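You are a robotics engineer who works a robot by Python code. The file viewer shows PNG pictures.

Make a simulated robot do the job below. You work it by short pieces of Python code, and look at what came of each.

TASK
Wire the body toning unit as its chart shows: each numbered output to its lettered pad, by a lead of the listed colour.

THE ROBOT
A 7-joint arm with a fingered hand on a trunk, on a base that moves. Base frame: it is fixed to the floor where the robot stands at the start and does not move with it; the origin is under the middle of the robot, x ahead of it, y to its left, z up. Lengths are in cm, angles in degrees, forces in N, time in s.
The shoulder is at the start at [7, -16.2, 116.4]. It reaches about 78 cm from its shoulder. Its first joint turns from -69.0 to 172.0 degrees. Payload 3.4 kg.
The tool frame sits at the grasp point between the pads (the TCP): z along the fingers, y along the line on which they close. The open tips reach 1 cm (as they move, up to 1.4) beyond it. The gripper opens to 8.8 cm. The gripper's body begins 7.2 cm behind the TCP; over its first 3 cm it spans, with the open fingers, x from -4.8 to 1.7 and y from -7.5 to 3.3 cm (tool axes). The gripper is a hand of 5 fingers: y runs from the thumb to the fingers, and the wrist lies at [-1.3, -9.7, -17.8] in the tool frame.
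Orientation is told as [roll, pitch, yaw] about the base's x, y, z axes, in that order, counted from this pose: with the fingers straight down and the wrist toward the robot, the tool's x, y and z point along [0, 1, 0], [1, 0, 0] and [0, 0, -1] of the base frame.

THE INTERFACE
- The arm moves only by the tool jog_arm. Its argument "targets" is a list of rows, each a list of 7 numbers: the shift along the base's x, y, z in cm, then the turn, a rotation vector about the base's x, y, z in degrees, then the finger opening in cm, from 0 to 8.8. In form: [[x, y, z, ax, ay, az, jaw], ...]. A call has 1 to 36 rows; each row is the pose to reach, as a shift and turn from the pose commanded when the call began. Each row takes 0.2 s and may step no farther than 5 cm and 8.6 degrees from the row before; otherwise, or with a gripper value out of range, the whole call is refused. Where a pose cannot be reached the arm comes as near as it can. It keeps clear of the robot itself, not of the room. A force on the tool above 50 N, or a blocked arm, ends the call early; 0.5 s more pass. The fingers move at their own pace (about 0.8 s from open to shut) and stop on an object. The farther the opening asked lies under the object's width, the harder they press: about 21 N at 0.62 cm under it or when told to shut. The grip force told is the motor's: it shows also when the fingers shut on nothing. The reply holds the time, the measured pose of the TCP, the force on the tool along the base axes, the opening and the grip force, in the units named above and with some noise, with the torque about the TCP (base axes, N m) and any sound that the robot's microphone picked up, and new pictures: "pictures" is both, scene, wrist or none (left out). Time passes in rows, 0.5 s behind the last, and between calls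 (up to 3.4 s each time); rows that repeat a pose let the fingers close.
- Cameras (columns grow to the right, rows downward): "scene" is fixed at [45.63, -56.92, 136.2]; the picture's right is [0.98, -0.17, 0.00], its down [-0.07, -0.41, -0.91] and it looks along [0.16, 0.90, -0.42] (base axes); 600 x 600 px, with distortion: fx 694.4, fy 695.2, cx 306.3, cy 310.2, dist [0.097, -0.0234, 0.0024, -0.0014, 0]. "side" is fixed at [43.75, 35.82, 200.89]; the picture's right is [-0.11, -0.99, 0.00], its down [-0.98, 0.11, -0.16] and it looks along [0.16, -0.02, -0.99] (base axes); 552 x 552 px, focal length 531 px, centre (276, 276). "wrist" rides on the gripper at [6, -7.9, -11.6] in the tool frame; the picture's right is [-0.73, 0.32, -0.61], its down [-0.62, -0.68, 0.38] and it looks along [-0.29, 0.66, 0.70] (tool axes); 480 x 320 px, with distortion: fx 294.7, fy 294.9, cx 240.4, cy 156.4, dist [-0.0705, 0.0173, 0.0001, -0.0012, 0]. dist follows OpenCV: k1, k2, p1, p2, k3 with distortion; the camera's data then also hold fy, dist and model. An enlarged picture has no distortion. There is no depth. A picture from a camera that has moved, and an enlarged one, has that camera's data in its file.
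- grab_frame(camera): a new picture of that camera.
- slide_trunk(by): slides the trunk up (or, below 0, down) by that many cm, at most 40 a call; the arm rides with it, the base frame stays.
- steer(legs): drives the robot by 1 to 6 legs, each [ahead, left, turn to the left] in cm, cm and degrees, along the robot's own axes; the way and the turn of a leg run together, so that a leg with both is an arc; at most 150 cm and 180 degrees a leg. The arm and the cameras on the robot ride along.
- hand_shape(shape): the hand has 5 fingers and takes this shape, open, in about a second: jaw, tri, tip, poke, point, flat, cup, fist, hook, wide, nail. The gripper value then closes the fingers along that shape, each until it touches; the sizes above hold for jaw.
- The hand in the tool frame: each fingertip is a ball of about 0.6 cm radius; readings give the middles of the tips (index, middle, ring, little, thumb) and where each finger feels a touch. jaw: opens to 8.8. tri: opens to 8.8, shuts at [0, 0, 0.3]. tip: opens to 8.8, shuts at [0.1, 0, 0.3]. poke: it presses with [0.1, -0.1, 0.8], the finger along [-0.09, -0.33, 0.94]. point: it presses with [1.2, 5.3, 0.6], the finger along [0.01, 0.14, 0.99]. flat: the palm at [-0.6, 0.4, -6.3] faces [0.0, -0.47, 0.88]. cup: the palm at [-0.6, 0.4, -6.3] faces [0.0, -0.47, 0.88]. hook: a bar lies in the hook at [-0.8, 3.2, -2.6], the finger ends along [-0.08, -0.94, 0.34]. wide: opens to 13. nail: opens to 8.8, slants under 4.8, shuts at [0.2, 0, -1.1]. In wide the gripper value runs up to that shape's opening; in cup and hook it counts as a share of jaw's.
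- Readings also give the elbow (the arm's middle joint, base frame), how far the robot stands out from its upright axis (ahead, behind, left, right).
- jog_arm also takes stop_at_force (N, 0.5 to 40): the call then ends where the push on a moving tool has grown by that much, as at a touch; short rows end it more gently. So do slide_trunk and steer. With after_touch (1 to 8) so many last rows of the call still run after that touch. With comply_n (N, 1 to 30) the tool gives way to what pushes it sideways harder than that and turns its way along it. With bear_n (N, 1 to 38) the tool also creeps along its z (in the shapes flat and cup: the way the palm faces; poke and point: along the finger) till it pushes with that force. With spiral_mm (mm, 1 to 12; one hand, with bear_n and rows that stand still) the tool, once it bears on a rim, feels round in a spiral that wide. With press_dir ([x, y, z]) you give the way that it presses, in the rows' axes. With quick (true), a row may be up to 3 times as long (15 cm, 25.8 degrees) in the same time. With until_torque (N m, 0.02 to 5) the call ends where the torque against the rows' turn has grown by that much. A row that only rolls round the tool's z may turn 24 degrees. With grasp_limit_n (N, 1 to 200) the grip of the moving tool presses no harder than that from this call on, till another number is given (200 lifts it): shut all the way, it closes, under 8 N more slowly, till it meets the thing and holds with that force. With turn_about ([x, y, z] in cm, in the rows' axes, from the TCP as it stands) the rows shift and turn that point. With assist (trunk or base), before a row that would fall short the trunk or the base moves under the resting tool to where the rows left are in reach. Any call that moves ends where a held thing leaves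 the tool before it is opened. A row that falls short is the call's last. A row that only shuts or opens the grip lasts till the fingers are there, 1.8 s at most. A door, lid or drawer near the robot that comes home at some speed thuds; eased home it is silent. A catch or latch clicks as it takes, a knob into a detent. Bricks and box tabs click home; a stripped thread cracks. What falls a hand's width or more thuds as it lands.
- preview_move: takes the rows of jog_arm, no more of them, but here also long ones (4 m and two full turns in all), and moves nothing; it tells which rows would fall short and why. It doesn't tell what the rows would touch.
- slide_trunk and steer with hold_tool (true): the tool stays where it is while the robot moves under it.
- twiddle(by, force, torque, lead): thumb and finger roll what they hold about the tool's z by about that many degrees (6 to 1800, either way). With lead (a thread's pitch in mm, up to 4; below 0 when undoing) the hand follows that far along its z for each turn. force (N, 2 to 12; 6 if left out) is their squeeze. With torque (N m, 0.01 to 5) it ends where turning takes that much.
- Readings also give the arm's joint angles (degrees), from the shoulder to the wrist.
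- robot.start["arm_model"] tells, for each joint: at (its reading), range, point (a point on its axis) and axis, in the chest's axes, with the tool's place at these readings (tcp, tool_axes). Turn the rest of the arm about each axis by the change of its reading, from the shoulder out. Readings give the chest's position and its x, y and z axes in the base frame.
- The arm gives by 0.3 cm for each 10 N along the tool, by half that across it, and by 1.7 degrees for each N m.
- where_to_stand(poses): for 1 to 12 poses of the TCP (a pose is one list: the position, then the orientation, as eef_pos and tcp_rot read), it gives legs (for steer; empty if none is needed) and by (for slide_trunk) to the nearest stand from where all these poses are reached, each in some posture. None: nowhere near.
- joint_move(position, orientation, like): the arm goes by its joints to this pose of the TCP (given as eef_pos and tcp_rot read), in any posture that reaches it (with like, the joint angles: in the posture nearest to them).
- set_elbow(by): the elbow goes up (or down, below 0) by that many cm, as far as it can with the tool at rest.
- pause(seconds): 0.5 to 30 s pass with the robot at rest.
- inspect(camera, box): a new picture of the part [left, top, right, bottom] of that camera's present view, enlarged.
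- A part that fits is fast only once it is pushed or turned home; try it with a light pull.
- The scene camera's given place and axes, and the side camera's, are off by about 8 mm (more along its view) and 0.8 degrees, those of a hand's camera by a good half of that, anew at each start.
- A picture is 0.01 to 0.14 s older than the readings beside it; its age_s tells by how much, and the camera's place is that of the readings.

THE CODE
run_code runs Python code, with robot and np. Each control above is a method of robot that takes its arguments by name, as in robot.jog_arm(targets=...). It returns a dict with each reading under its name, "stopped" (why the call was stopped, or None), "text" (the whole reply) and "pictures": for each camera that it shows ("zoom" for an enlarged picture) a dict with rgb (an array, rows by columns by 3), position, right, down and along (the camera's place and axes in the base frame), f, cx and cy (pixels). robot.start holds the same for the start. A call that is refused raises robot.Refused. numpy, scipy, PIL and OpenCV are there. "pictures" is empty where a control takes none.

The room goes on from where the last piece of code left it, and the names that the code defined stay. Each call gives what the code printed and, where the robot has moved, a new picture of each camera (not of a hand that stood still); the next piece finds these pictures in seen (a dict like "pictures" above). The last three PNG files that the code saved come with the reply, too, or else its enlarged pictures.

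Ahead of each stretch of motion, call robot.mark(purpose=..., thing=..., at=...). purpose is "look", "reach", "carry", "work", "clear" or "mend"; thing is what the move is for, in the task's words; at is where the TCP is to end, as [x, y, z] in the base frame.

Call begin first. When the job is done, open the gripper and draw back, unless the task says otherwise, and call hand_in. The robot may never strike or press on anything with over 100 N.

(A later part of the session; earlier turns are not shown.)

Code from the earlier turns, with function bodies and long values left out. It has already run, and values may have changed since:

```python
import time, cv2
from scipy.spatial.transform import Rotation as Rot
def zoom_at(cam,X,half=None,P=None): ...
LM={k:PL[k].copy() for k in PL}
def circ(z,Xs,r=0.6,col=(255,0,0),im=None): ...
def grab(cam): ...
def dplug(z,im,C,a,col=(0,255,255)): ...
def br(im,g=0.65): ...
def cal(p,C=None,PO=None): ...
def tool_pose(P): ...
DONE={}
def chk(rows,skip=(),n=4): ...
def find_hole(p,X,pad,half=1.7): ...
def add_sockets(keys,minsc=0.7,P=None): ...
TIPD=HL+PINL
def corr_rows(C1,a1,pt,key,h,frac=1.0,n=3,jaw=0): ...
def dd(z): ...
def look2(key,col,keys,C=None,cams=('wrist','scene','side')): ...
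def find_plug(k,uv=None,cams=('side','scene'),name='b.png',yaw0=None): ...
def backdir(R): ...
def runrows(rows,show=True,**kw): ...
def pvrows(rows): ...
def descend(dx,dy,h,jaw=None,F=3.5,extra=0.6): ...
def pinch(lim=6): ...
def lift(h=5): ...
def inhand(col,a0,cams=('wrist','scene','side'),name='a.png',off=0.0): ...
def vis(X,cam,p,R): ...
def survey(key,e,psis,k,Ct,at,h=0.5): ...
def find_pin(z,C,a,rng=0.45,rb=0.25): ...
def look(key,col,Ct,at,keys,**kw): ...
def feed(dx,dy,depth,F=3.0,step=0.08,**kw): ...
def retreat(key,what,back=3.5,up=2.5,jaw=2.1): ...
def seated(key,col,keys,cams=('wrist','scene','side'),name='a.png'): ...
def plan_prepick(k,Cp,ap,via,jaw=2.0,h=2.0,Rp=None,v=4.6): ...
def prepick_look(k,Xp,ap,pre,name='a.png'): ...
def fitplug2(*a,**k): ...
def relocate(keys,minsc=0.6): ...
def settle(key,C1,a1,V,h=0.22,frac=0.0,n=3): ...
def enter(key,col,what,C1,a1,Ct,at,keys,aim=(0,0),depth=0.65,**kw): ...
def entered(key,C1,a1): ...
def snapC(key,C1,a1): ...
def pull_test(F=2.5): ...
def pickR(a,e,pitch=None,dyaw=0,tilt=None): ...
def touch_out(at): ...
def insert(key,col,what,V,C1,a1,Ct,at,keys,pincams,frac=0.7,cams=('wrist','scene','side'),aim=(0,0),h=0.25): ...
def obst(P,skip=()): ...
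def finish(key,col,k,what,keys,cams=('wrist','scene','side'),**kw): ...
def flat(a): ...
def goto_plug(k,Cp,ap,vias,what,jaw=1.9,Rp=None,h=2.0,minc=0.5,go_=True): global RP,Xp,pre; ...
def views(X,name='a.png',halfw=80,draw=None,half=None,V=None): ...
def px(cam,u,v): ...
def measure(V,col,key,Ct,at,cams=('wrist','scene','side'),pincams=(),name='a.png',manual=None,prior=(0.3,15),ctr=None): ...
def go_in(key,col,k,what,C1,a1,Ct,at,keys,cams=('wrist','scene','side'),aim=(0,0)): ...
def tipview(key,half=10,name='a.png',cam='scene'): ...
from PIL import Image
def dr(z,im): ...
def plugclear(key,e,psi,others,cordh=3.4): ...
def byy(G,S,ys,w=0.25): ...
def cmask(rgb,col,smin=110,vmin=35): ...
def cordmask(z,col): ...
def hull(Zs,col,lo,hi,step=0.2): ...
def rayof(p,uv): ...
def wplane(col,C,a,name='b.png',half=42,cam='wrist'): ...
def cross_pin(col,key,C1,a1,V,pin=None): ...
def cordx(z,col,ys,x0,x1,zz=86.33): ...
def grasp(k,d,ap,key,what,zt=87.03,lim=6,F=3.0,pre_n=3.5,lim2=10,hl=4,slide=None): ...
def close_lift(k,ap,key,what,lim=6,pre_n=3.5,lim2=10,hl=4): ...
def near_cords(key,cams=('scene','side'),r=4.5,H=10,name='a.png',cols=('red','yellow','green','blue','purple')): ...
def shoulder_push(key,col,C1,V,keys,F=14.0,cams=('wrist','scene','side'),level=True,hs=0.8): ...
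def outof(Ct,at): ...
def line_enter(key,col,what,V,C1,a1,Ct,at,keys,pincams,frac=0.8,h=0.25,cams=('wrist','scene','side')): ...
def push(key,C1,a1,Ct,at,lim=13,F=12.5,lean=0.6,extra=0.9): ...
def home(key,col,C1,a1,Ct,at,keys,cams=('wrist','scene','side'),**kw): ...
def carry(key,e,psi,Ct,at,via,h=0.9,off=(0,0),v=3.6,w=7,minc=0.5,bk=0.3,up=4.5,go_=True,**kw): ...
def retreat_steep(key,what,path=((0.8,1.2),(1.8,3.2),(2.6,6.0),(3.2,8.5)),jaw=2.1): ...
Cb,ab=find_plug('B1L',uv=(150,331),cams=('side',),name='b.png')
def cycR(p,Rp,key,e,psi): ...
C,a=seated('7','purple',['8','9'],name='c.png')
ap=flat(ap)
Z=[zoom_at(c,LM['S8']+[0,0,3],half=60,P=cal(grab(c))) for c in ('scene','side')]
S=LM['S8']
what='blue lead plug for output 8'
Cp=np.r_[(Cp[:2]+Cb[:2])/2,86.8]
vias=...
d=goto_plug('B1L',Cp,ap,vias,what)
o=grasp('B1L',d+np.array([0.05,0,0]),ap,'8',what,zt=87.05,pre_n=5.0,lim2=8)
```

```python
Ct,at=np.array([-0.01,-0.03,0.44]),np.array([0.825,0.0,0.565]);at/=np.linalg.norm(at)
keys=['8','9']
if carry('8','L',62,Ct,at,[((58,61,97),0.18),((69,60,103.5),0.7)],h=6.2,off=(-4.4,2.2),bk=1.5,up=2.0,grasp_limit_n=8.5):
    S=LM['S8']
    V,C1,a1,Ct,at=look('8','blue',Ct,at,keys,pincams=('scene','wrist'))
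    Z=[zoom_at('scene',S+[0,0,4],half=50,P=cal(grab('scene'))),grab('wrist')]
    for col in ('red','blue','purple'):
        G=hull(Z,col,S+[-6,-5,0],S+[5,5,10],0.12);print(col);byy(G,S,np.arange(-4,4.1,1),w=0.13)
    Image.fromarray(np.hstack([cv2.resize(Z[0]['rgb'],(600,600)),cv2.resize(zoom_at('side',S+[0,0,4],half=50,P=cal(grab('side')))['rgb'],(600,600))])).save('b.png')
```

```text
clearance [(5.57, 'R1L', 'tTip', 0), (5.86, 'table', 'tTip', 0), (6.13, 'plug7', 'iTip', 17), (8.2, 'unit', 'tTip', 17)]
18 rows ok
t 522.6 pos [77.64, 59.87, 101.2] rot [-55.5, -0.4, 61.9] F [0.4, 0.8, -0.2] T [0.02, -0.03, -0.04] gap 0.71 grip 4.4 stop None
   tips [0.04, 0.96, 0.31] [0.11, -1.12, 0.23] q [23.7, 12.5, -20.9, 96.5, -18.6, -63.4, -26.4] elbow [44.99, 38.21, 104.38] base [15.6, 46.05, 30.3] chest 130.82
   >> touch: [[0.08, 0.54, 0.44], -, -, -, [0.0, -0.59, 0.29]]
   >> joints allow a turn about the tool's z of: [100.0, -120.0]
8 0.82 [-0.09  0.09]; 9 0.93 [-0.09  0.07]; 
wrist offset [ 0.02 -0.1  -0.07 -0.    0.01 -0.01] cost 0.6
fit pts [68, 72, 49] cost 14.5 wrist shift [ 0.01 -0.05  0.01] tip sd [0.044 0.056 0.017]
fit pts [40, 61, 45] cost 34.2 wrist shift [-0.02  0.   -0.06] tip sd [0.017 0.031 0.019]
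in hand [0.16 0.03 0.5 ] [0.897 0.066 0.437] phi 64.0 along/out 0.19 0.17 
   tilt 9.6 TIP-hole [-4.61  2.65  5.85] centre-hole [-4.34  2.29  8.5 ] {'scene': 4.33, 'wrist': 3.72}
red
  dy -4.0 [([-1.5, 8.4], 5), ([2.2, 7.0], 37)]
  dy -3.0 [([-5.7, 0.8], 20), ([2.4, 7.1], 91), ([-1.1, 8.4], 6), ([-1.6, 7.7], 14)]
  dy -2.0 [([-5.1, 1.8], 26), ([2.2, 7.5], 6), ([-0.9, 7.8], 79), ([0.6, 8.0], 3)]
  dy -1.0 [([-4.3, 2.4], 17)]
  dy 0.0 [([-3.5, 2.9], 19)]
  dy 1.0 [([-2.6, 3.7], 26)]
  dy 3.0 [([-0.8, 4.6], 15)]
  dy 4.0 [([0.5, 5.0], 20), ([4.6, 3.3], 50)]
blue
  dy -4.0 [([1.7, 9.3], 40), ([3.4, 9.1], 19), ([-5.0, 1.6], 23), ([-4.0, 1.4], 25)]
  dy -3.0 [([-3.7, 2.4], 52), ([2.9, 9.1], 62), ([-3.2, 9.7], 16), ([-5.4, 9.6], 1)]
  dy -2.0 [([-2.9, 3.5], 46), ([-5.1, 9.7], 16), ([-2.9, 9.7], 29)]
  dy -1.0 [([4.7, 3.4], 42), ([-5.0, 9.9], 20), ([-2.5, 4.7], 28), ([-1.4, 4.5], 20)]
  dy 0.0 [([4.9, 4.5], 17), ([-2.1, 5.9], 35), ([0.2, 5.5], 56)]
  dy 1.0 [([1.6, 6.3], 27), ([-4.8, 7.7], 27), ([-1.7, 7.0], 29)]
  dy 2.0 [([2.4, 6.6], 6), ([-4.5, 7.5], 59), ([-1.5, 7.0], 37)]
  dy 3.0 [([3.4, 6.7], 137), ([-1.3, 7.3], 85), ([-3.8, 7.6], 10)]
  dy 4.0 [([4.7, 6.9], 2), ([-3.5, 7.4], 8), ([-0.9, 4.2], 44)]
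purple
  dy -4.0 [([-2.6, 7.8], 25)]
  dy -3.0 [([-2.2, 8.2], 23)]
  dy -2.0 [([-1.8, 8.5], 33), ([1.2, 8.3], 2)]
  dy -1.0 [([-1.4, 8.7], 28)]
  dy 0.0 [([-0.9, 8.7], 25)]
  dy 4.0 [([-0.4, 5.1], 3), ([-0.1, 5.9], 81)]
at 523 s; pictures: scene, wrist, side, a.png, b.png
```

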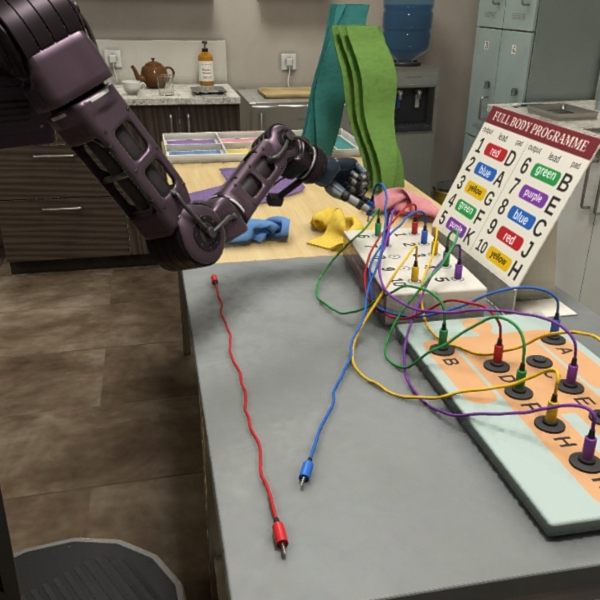

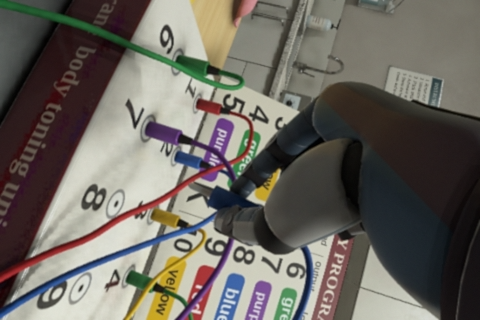

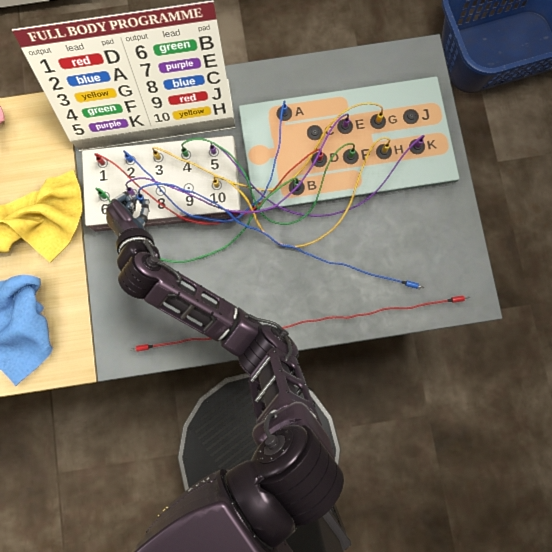

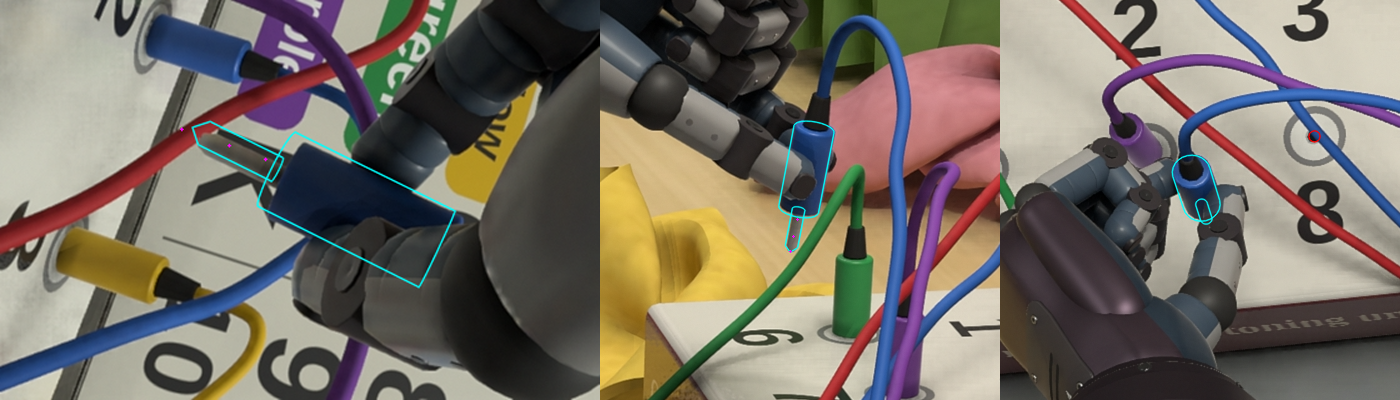

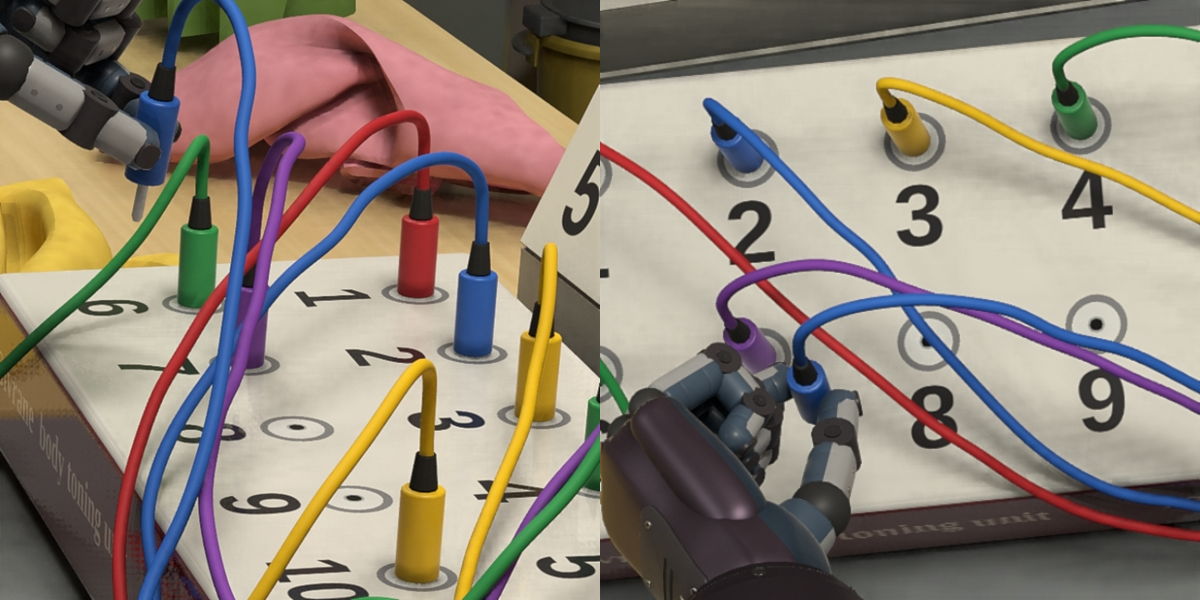

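```python
Ct,at=np.array([0.03,0.0,0.48]),np.array([0.85,0.03,0.526]);at/=np.linalg.norm(at)
V,C1,a1,Ct,at=look('8','blue',Ct,at,keys,pincams=('scene',),prior=(0.2,5),name='b.png')
def tip_path(key,C1,a1,V,pts,frac=0.8,v=1.3):
    pt,Rt=tool_pose(V['wrist']);vv=np.cross(a1,[0,0,-1.]);s=np.linalg.norm(vv);rv=vv/max(s,1e-9)*np.arctan2(s,-a1[2])*frac
    tip=C1+a1*TIPD;P=np.vstack([tip,LM['S'+key]+np.array(pts,float)]);L=np.r_[0,np.cumsum(np.linalg.norm(np.diff(P,axis=0),axis=1))];n=int(np.ceil(L[-1]/v));rows=[]
    for s_ in np.linspace(0,L[-1],n+1)[1:]:
        tp=np.array([np.interp(s_,L,P[:,i]) for i in range(3)]);t=s_/L[-1];Q=Rot.from_rotvec(rv*t).as_matrix()
        rows.append([round(float(x),3) for x in np.r_[tp+Q@(pt-tip)-pt,np.degrees(rv*t),0]])
    return rows+[rows[-1]]
rows=tip_path('8',C1,a1,V,[(-2.4,1.7,5.0),(-0.8,0.95,4.65),(-0.65,0.85,2.5),(-0.3,0.4,0.85)],frac=0.7,v=0.8)
if chk(rows,skip=('8',))>0.4 and pvrows(rows):
    runrows(rows)
    V,C1,a1,Ct,at=look('8','blue',Ct,at,keys,pincams=('scene','wrist'),prior=(0.2,6))
```

```text
8 0.82 [-0.09  0.09]; 9 0.93 [-0.09  0.07]; 
wrist offset [ 0.02 -0.1  -0.07 -0.    0.01 -0.01] cost 0.6
fit pts [66, 72, 50] cost 15.3 wrist shift [ 0.01 -0.05  0.02] tip sd [0.043 0.057 0.017]
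fit pts [66, 70, 46] cost 17.6 wrist shift [ 0.01 -0.03  0.01] tip sd [0.022 0.058 0.015]
in hand [-0.02 -0.04  0.44] [0.895 0.044 0.445] phi 63.6 along/out -0.01 0.19 
   tilt 8.6 TIP-hole [-4.63  2.54  5.96] centre-hole [-4.36  2.24  8.62] {'scene': 4.32}
clearance [(1.35, 'plug7', 'iPIP', 10), (2.98, 'unit', 'tTip', 10), (6.26, 'plug3', 'iTip', 10), (6.6, 'plug6', 'iPIP', 10)]
12 rows ok
t 526.2 pos [81.72, 58.04, 95.99] rot [-61.3, 1.7, 62.1] F [-0.1, 0.2, 0.5] T [0.0, 0.02, 0.04] gap 0.7 grip 4.5 stop None
   tips [0.11, 0.97, 0.37] [0.11, -1.12, 0.23] q [24.6, 13.6, -21.1, 80.5, -25.8, -48.3, -21.8] elbow [45.87, 37.7, 104.32] base [15.6, 46.05, 30.3] chest 130.82
   >> touch: [[0.18, 0.52, 0.43], -, -, -, [0.06, -0.62, 0.3]]
   >> joints allow a turn about the tool's z of: [90.0, -100.0]
8 0.67 [-0.05 -0.06]; 9 0.92 [-0.07 -0.01]; 
wrist offset [-0.12  0.02 -0.04 -0.    0.01  0.  ] cost 0.6
fit pts [68, 57, 49] cost 18.2 wrist shift [ 0.01 -0.05  0.01] tip sd [0.053 0.051 0.025]
weak pin wrist 2.4897425129699706
fit pts [41, 43, 42] cost 20.6 wrist shift [ 0.   -0.02  0.  ] tip sd [0.026 0.067 0.026]
in hand [ 0.19 -0.05  0.56] [ 0.89  -0.036  0.454] phi 63.0 along/out 0.19 0.19 
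   tilt 4.1 TIP-hole [-0.41  0.31  0.68] centre-hole [-0.25  0.43  3.37] {'scene': 3.68}
at 526 s; pictures: scene, wrist, side, b.png, a.png
```

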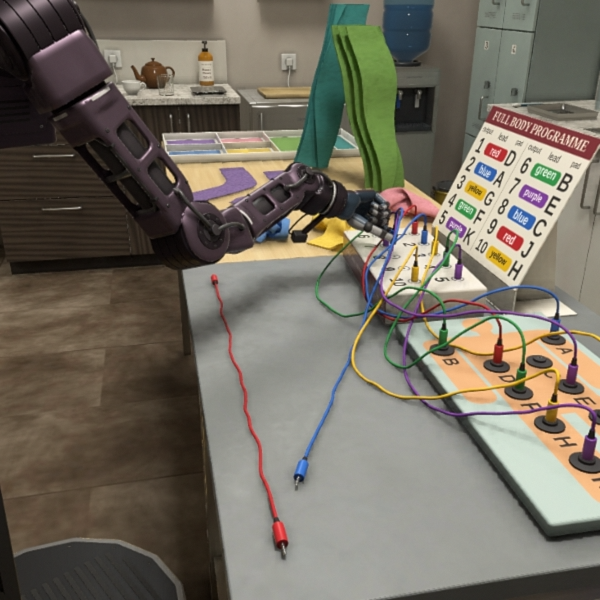

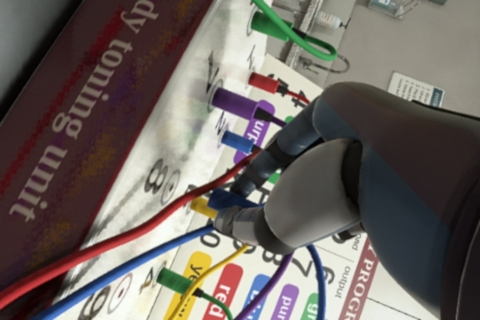

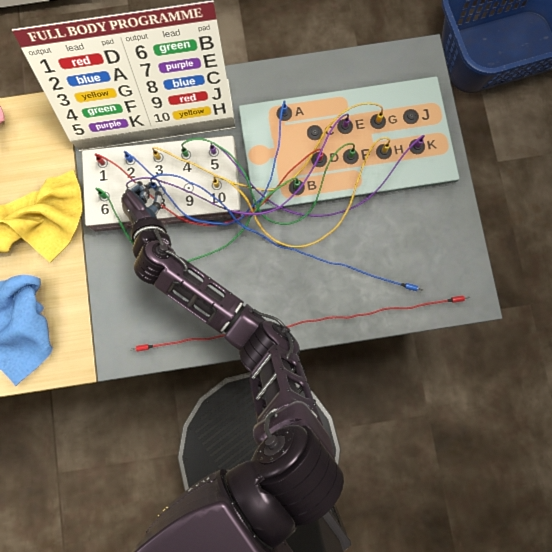

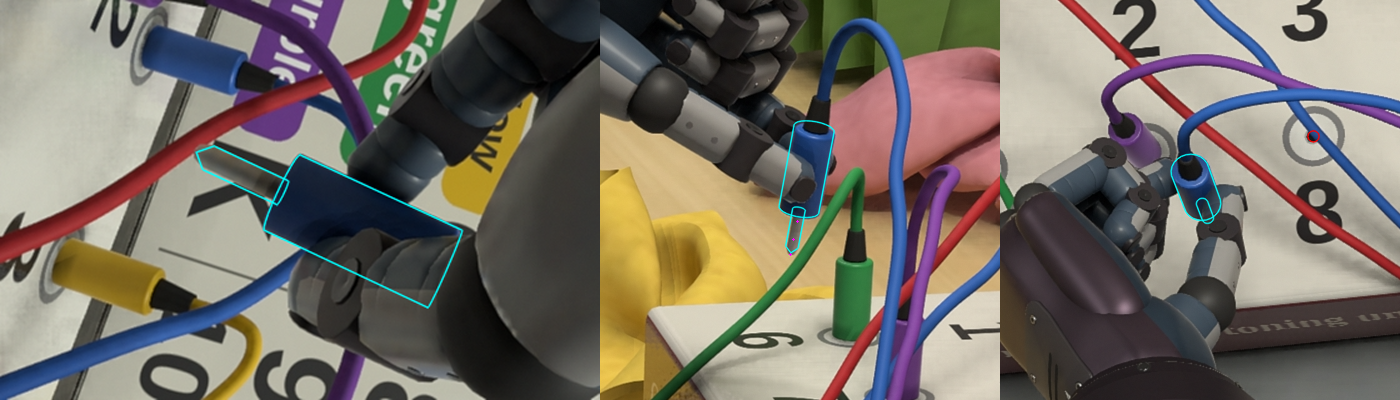

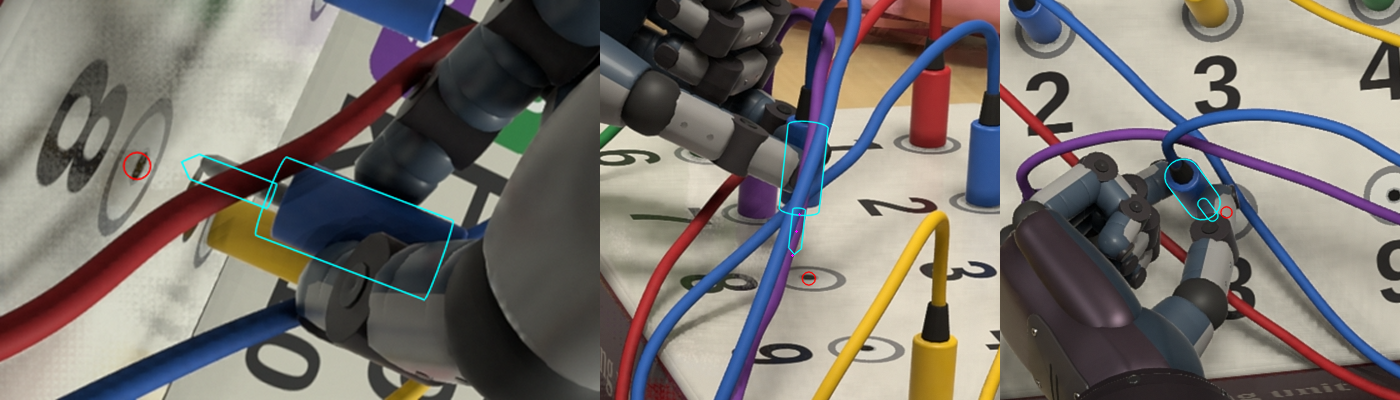

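```python
Ct0,at0=np.array([-0.02,-0.04,0.44]),np.array([0.895,0.044,0.445]);at0/=np.linalg.norm(at0)
V,C1,a1,Ct,at=look('8','blue',Ct0,at0,keys,pincams=(),cams=('wrist','side'),prior=(0.06,1.5))
pt,Rt=tool_pose(V['wrist']);print('from in-hand alone',(pt+Rt@(Ct0+at0*TIPD)-LM['S8']).round(2))
z=zoom_at('wrist',LM['S8']+[0,0,1.2],half=45,P=cal(grab('wrist')));im=np.ascontiguousarray(br(z['rgb'],0.6));dplug(z,im,C1,a1);circ(z,[LM['S8']],0.2,im=im)
Image.fromarray(cv2.resize(im,None,fx=2,fy=2,interpolation=cv2.INTER_CUBIC)).save('b.png')
```

```text
8 0.67 [-0.05 -0.06]; 9 0.92 [-0.07 -0.01]; 
wrist offset [-0.12  0.02 -0.04 -0.    0.01  0.  ] cost 0.6
fit pts [67, 48] cost 10.4 wrist shift [ 0.01 -0.04  0.  ] tip sd [0.085 0.047 0.034]
in hand [-0.02 -0.06  0.39] [0.89  0.046 0.454] phi 63.0 along/out -0.07 0.14 
   tilt 2.0 TIP-hole [-0.34  0.54  0.94] centre-hole [-0.29  0.46  3.63] {}
from in-hand alone [-0.32  0.5   0.92]
at 526 s; pictures: a.png, b.png
```

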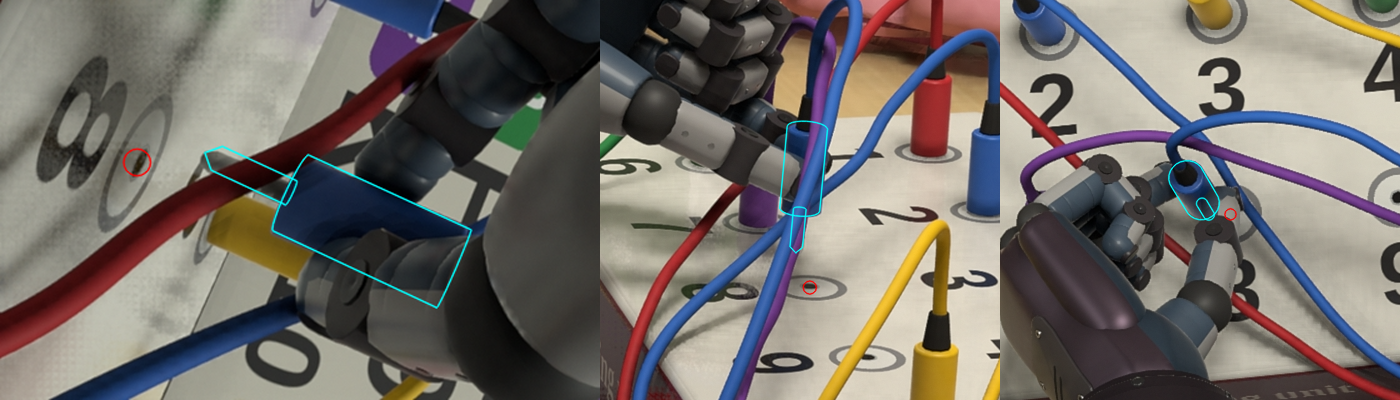

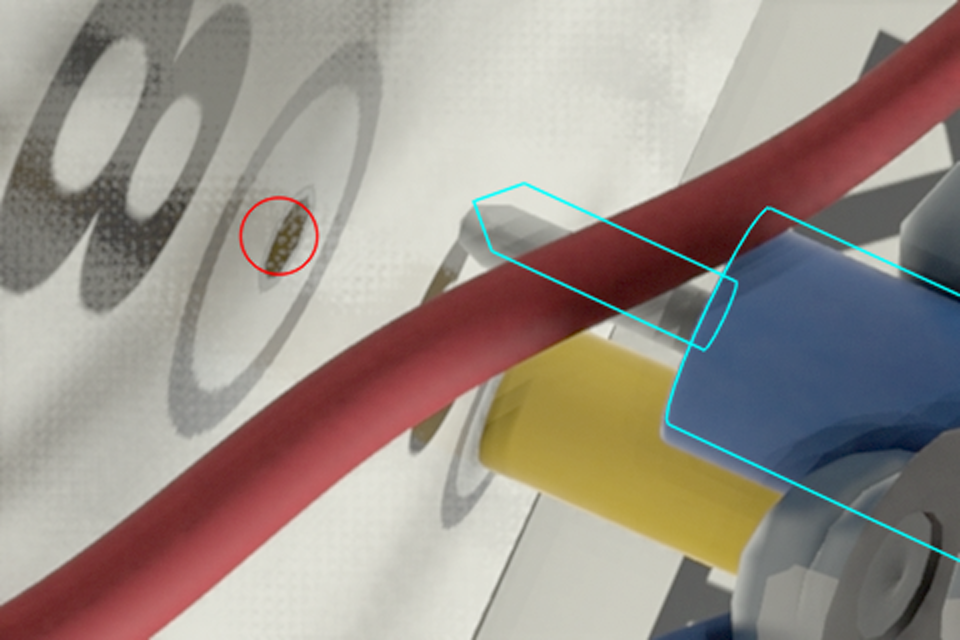

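```python
C1=LM['S8']+np.array([-0.33,0.45,0.92])-a1*TIPD
settle('8',C1,a1,V,h=0.22,frac=0.0)
V,C1,a1,Ct,at=look('8','blue',Ct0,at0,keys,pincams=(),cams=('wrist','side'),prior=(0.06,1.5))
pt,Rt=tool_pose(V['wrist']);print('from in-hand alone',(pt+Rt@(Ct0+at0*TIPD)-LM['S8']).round(2))
z=zoom_at('wrist',LM['S8']+[0,0,0.8],half=40,P=cal(grab('wrist')));im=np.ascontiguousarray(br(z['rgb'],0.6));dplug(z,im,C1,a1);circ(z,[LM['S8']],0.2,im=im)
Image.fromarray(cv2.resize(im,None,fx=2,fy=2,interpolation=cv2.INTER_CUBIC)).save('b.png')
z=tipview('8',half=10,name='c.png')
```

```text
t 527.2 pos [82.14, 57.67, 95.27] rot [-61.3, 1.6, 62.1] F [-0.5, 0.0, -0.4] T [0.02, 0.02, 0.01] gap 0.7 grip 4.6 stop None
   tips [0.11, 0.97, 0.37] [0.09, -1.09, 0.23] q [24.7, 13.9, -20.8, 78.6, -26.1, -46.5, -21.0] elbow [46.0, 37.72, 104.28] base [15.6, 46.05, 30.3] chest 130.82
   >> touch: [[0.06, 0.51, 0.41], -, -, -, [-0.02, -0.56, 0.33]]
   >> joints allow a turn about the tool's z of: [80.0, -100.0]
8 0.38 [-0.    0.06]; 9 0.89 [-0.    0.05]; 
wrist offset [-0.01 -0.04  0.02 -0.   -0.   -0.  ] cost 0.1
fit pts [67, 52] cost 8.1 wrist shift [ 0.01 -0.03  0.01] tip sd [0.083 0.042 0.045]
in hand [-0.03 -0.04  0.42] [0.894 0.045 0.446] phi 63.5 along/out -0.06 0.16 
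   tilt 2.3 TIP-hole [0.1  0.15 0.23] centre-hole [0.16 0.06 2.92] {}
from in-hand alone [0.11 0.11 0.22]
hole px [304.6 337.7]
at 527 s; pictures: scene, wrist, side, a.png, b.png, c.png
```

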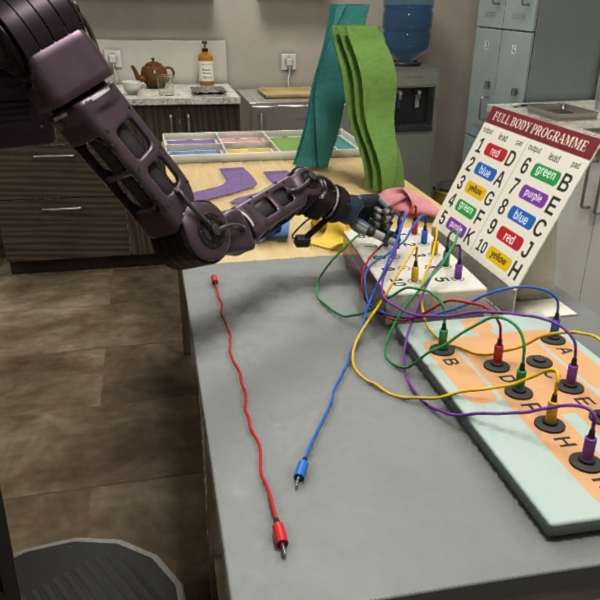

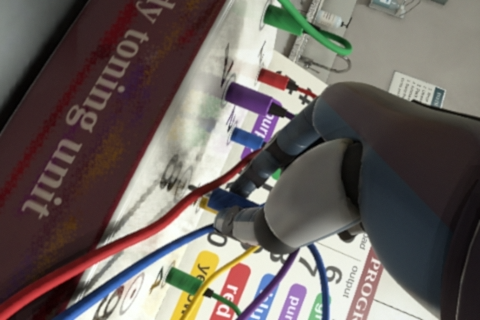

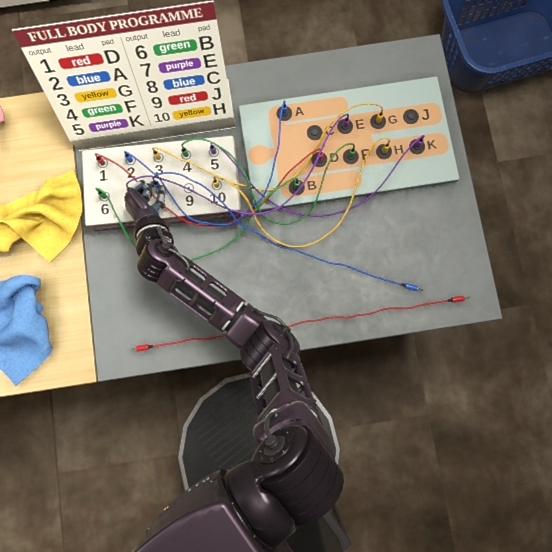

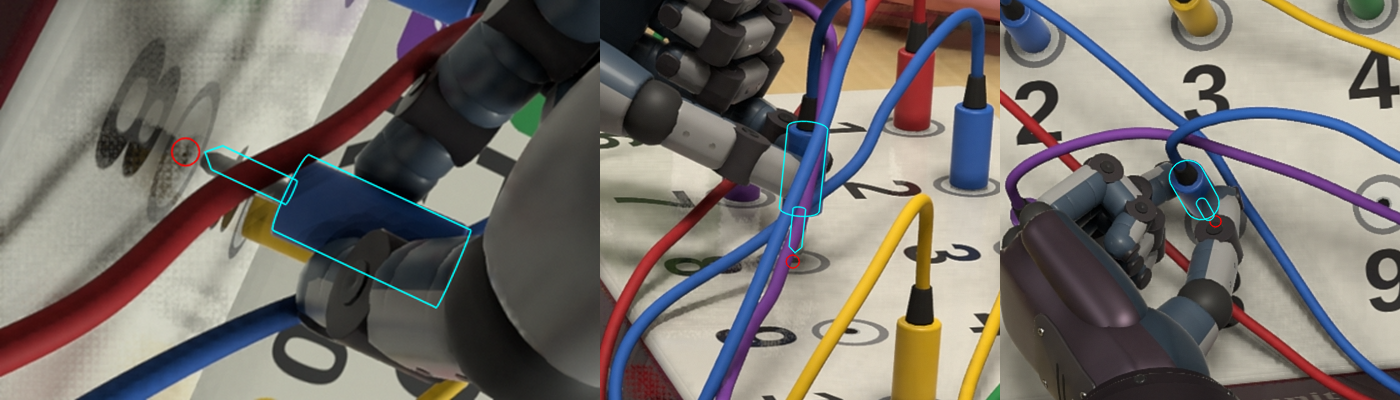

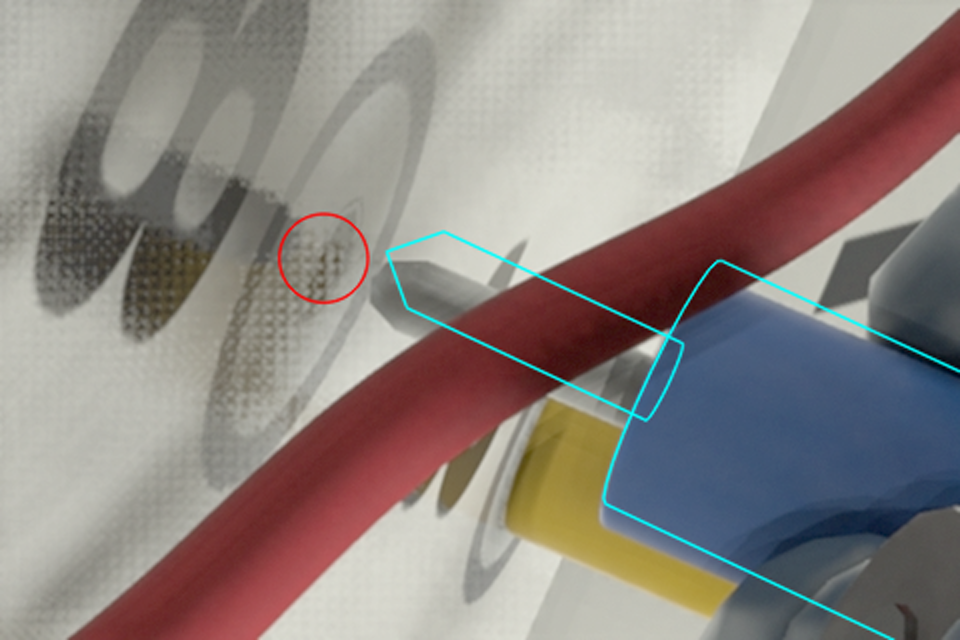

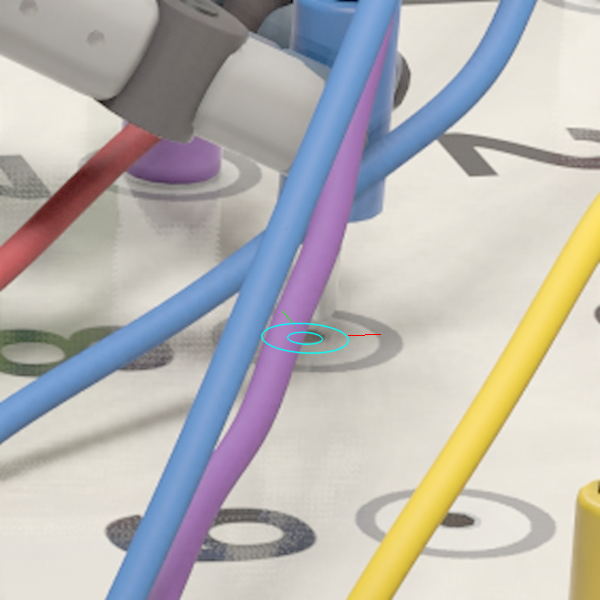

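```python
C1=LM['S8']+np.array([0.12,-0.04,0.22])-a1*TIPD
V,C1,a1,Ct,at=enter('8','blue',what,C1,a1,Ct,at,keys,name='a.png',prior=(0.1,2.5),depth=0.75,cams=('wrist','side'))
ok=entered('8',C1,a1);o_=outof(Ct,at);print('ENTERED',ok,o_,touch_out(at))
z=zoom_at('wrist',LM['S8']+[0,0,0.8],half=50,P=cal(grab('wrist')));im=np.ascontiguousarray(br(z['rgb'],0.6));circ(z,[LM['S8']],0.2,im=im)
Image.fromarray(cv2.resize(im,None,fx=1.5,fy=1.5,interpolation=cv2.INTER_CUBIC)).save('b.png')
z=tipview('8',half=12,name='c.png')
```

```text
t 530.8 pos [81.91, 57.73, 94.56] rot [-61.3, 1.7, 62.1] F [0.1, 0.1, 0.6] T [0.04, -0.02, -0.05] gap 0.44 grip 8.3 stop stopped in row 14: the force on the tool changed by as much as was asked; the commanded pose now lies on the row's line, as far along as the tool got
   tips [0.03, 0.9, 0.35] [-0.08, -0.95, 0.13] q [24.2, 13.4, -20.8, 77.7, -27.3, -45.5, -20.1] elbow [45.81, 37.94, 104.32] base [15.6, 46.05, 30.3] chest 130.81
   >> touch: [[0.07, 0.64, 0.34], -, -, -, [-0.01, -0.64, 0.22]]
   >> joints allow a turn about the tool's z of: [80.0, -100.0]
   >> stopped in row 14: the force on the tool changed by as much as was asked; the commanded pose now lies on the row's line, as far along as the tool got
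8 0.13 [0.04 0.06]; 9 0.83 [0.03 0.09]; 
wrist offset [-0.01 -0.06  0.06 -0.   -0.01 -0.01] cost 0.2
fit pts [57, 51] cost 7.8 wrist shift [ 0.01 -0.06  0.02] tip sd [0.127 0.046 0.06 ]
in hand [-0.09 -0.05  0.37] [0.893 0.02  0.449] phi 63.3 along/out 0.0 0.15 
   tilt 2.1 TIP-hole [-0.11  0.15 -0.43] centre-hole [-0.01  0.13  2.26] {}
ENTERED True 0.146574709270564 0.02
hole px [304.6 337.1]
at 531 s; pictures: scene, wrist, side, a.png, b.png, c.png
```

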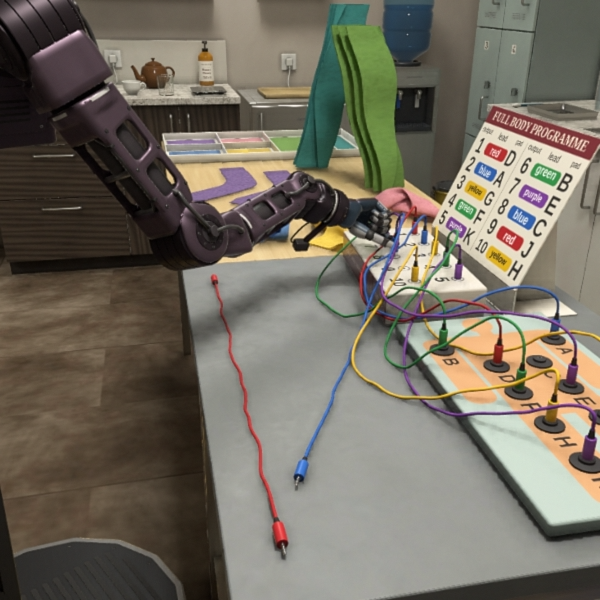

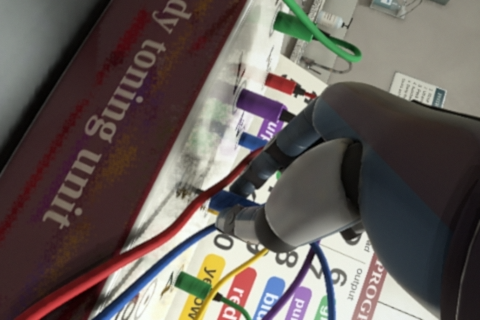

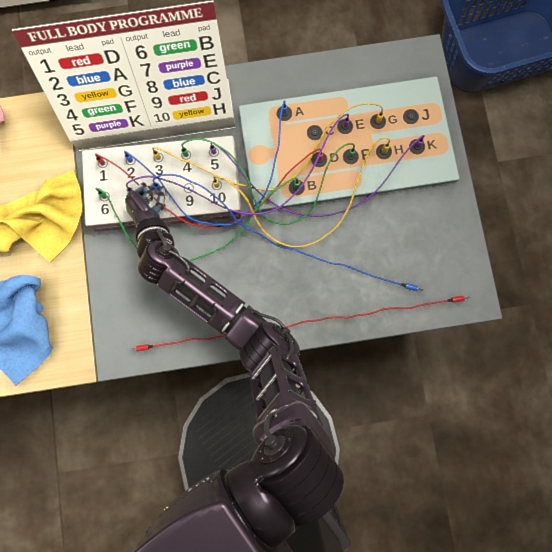

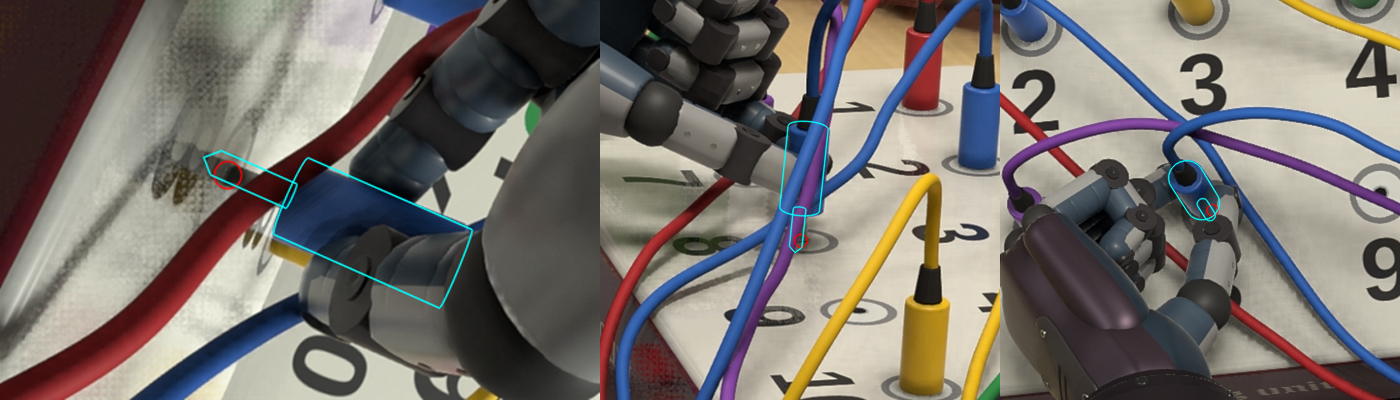

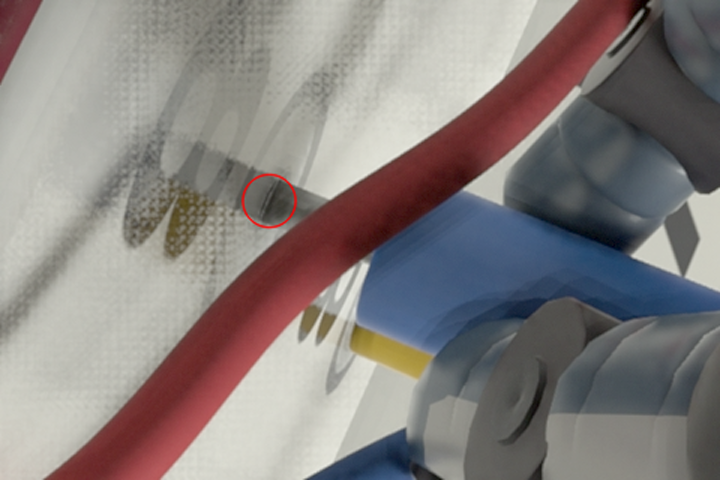

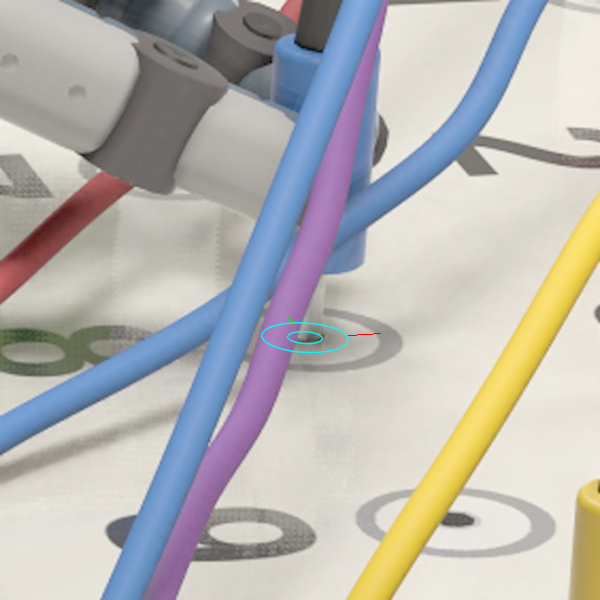

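```python
C1=np.r_[LM['S8'][:2]+[0.06,0.02],C1[2]];a1=np.array([-0.02,0,-1.]);a1/=np.linalg.norm(a1)
sn,(V,C1,a1,Ct,at)=home('8','blue',C1,a1,Ct,at,keys,cams=('wrist','side'),lim=16,F=15,extra=1.15);print(sn)
z=tipview('8',half=12,name='c.png')
```

```text
lean [ 0.02 -0.05] depth 2.08
t 533.9 pos [81.8, 57.7, 93.75] rot [-61.7, 1.1, 62.2] F [-1.5, 0.4, 5.1] T [0.04, -0.06, 0.01] gap 0.38 grip 15.6 stop stopped in row 13: the force on the tool changed by as much as was asked; the commanded pose now lies on the row's line, as far along as the tool got
   tips [0.15, 0.93, 0.4] [-0.37, -1.04, 0.3] q [24.0, 12.8, -20.5, 75.4, -29.4, -43.1, -18.2] elbow [45.42, 38.14, 104.44] base [15.6, 46.05, 30.3] chest 130.96
   >> touch: [[0.13, 0.62, 0.44], -, -, -, [-0.53, -0.64, 0.2]]
   >> joints allow a turn about the tool's z of: [70.0, -100.0]
   >> stopped in row 13: the force on the tool changed by as much as was asked; the commanded pose now lies on the row's line, as far along as the tool got
SNAP False
8 0.05 [ 0.15 -0.5 ]; 9 0.37 [-0.04  0.07]; 
no landmarks
fit pts [60, 43] cost 10.2 wrist shift [ 0.01  0.04 -0.06] tip sd [0.138 0.051 0.086]
in hand [-0.52 -0.02  0.25] [ 0.881 -0.023  0.472] phi 61.8 along/out -0.41 0.1 
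   tilt 2.5 TIP-hole [-0.07  0.02 -0.77] centre-hole [-0.    0.12  1.91] {}
False
hole px [304.6 337.1]
at 534 s; pictures: scene, wrist, side, b.png, c.png
```

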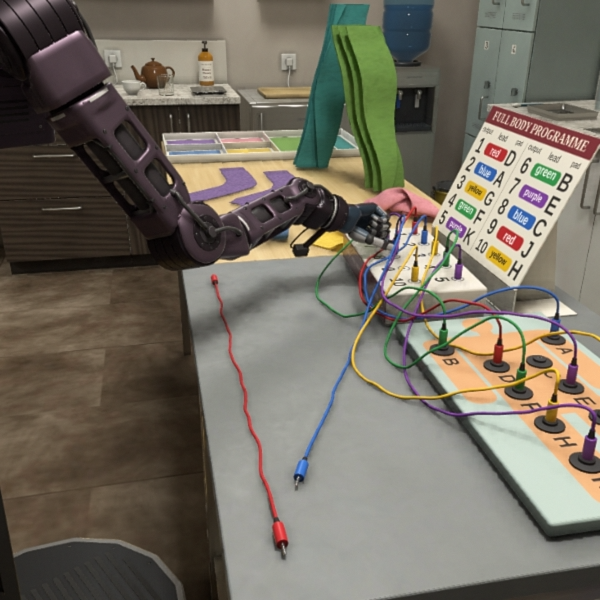

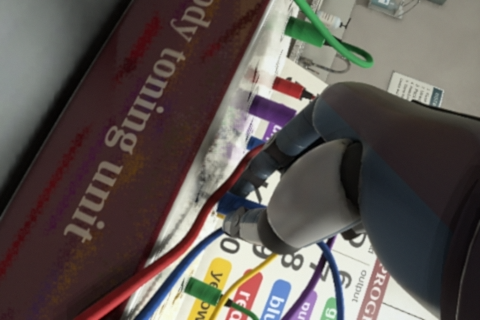

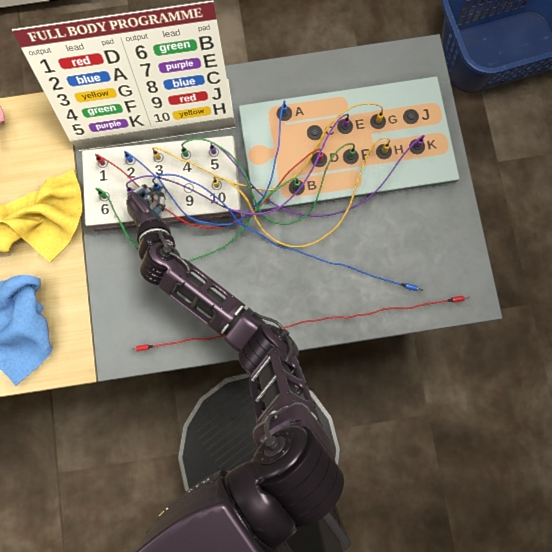

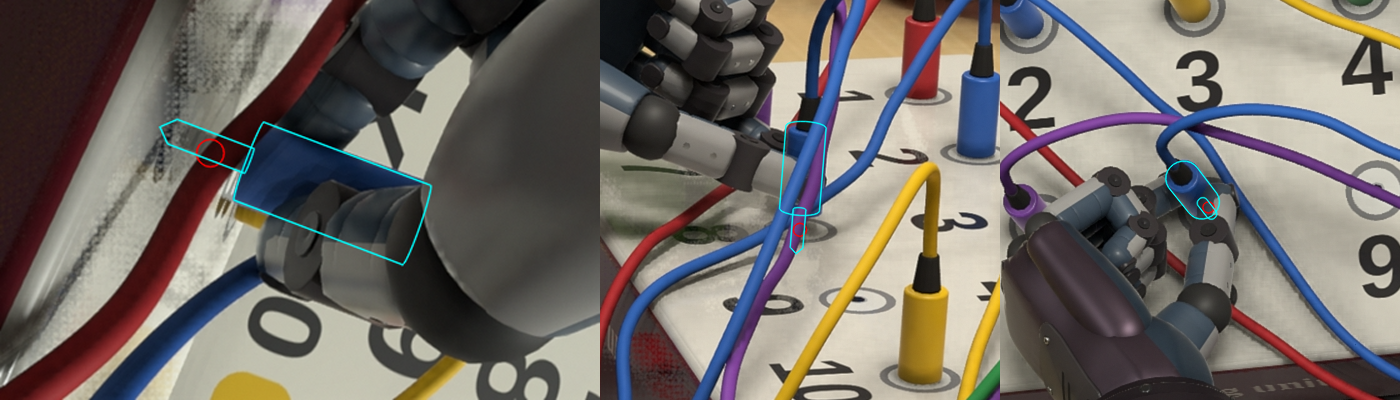

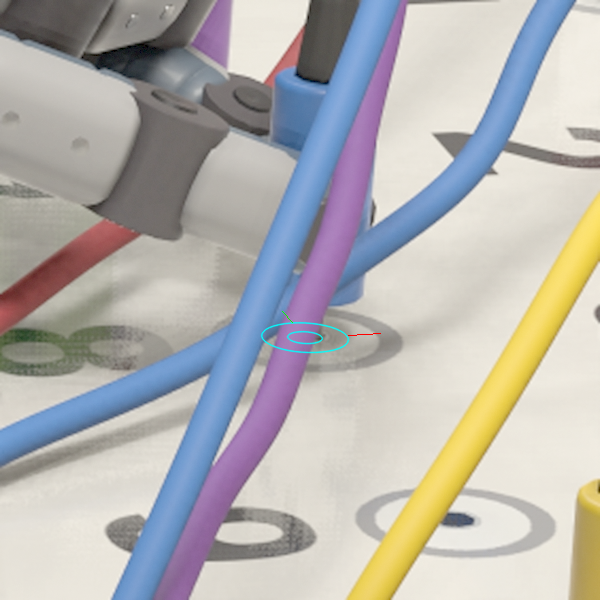

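```python
robot.mark(purpose='work',thing='blue lead plug in output 8',at=(LM['S8']+[0,0,3.4]).round(1).tolist())
C1[2]=LM['S8'][2]+1.85
V,C1,a1,Ct,at=shoulder_push('8','blue',C1,V,keys,F=17,cams=('wrist','side'))
z=tipview('8',half=12,name='c.png')
```

```text
regrip [ 0.25 -0.19  3.01] [0. 0. 0.]
t 536.8 pos [82.11, 57.54, 96.46] rot [-61.4, 1.5, 62.1] F [-0.4, 0.2, 0.4] T [0.03, -0.02, 0.0] gap 0.0 grip 5.0 stop None
   tips [0.08, 0.55, 0.42] [-0.03, -0.74, 0.23] q [24.9, 14.6, -20.7, 80.9, -24.4, -48.2, -22.6] elbow [46.06, 37.45, 104.81] base [15.6, 46.05, 30.3] chest 130.86
   >> mean force: [-0.55, 0.12, 0.86]
   >> touch: [[0.16, 0.37, 0.42], -, -, -, [0.11, -0.23, 0.24]]
   >> joints allow a turn about the tool's z of: [90.0, -100.0]
8 0.3 [-0.06  0.11]; 9 0.38 [-0.08  0.13]; 
no landmarks
fit pts [83, 10] cost 5.5 wrist shift [ 0.05  0.01 -0.  ] tip sd [0.372 0.06  0.12 ]
in hand [2.08 0.2  1.54] [ 0.926 -0.019  0.377] phi 67.8 along/out 2.36 0.35 
   tilt 6.9 TIP-hole [-0.1   0.15 -0.96] centre-hole [0.22 0.12 1.72] {}
span 1.31
t 539.9 pos [82.26, 57.43, 95.35] rot [-62.0, 1.0, 62.2] F [1.2, -0.2, 14.2] T [0.02, -0.08, -0.02] gap 0.0 grip 7.0 stop None
   tips [0.11, 0.66, 0.41] [-0.37, -0.62, 0.23] q [24.5, 13.8, -20.4, 77.8, -27.2, -44.8, -20.3] elbow [46.07, 37.82, 104.13] base [15.6, 46.05, 30.3] chest 130.86
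   >> touch: [[0.29, 0.53, 0.41], -, -, -, [-0.26, -0.19, 0.05]]
   >> joints allow a turn about the tool's z of: [80.0, -100.0]
   >> heard: snap
8 0.21 [0.   0.03]; 9 0.28 [0.   0.04]; 
no landmarks
fit pts [89, 7] cost 8.9 wrist shift [ 0.08  0.02 -0.  ] tip sd [0.122 0.06  0.085]
in hand [1.57 0.09 0.95] [ 0.895 -0.05   0.443] phi 63.7 along/out 1.8 -0.19 
   tilt 4.2 TIP-hole [-0.15 -0.08 -1.4 ] centre-hole [0.   0.04 1.29] {}
hole px [304.6 337.1]
at 540 s; pictures: scene, wrist, side, a.png, b.png, c.png
```

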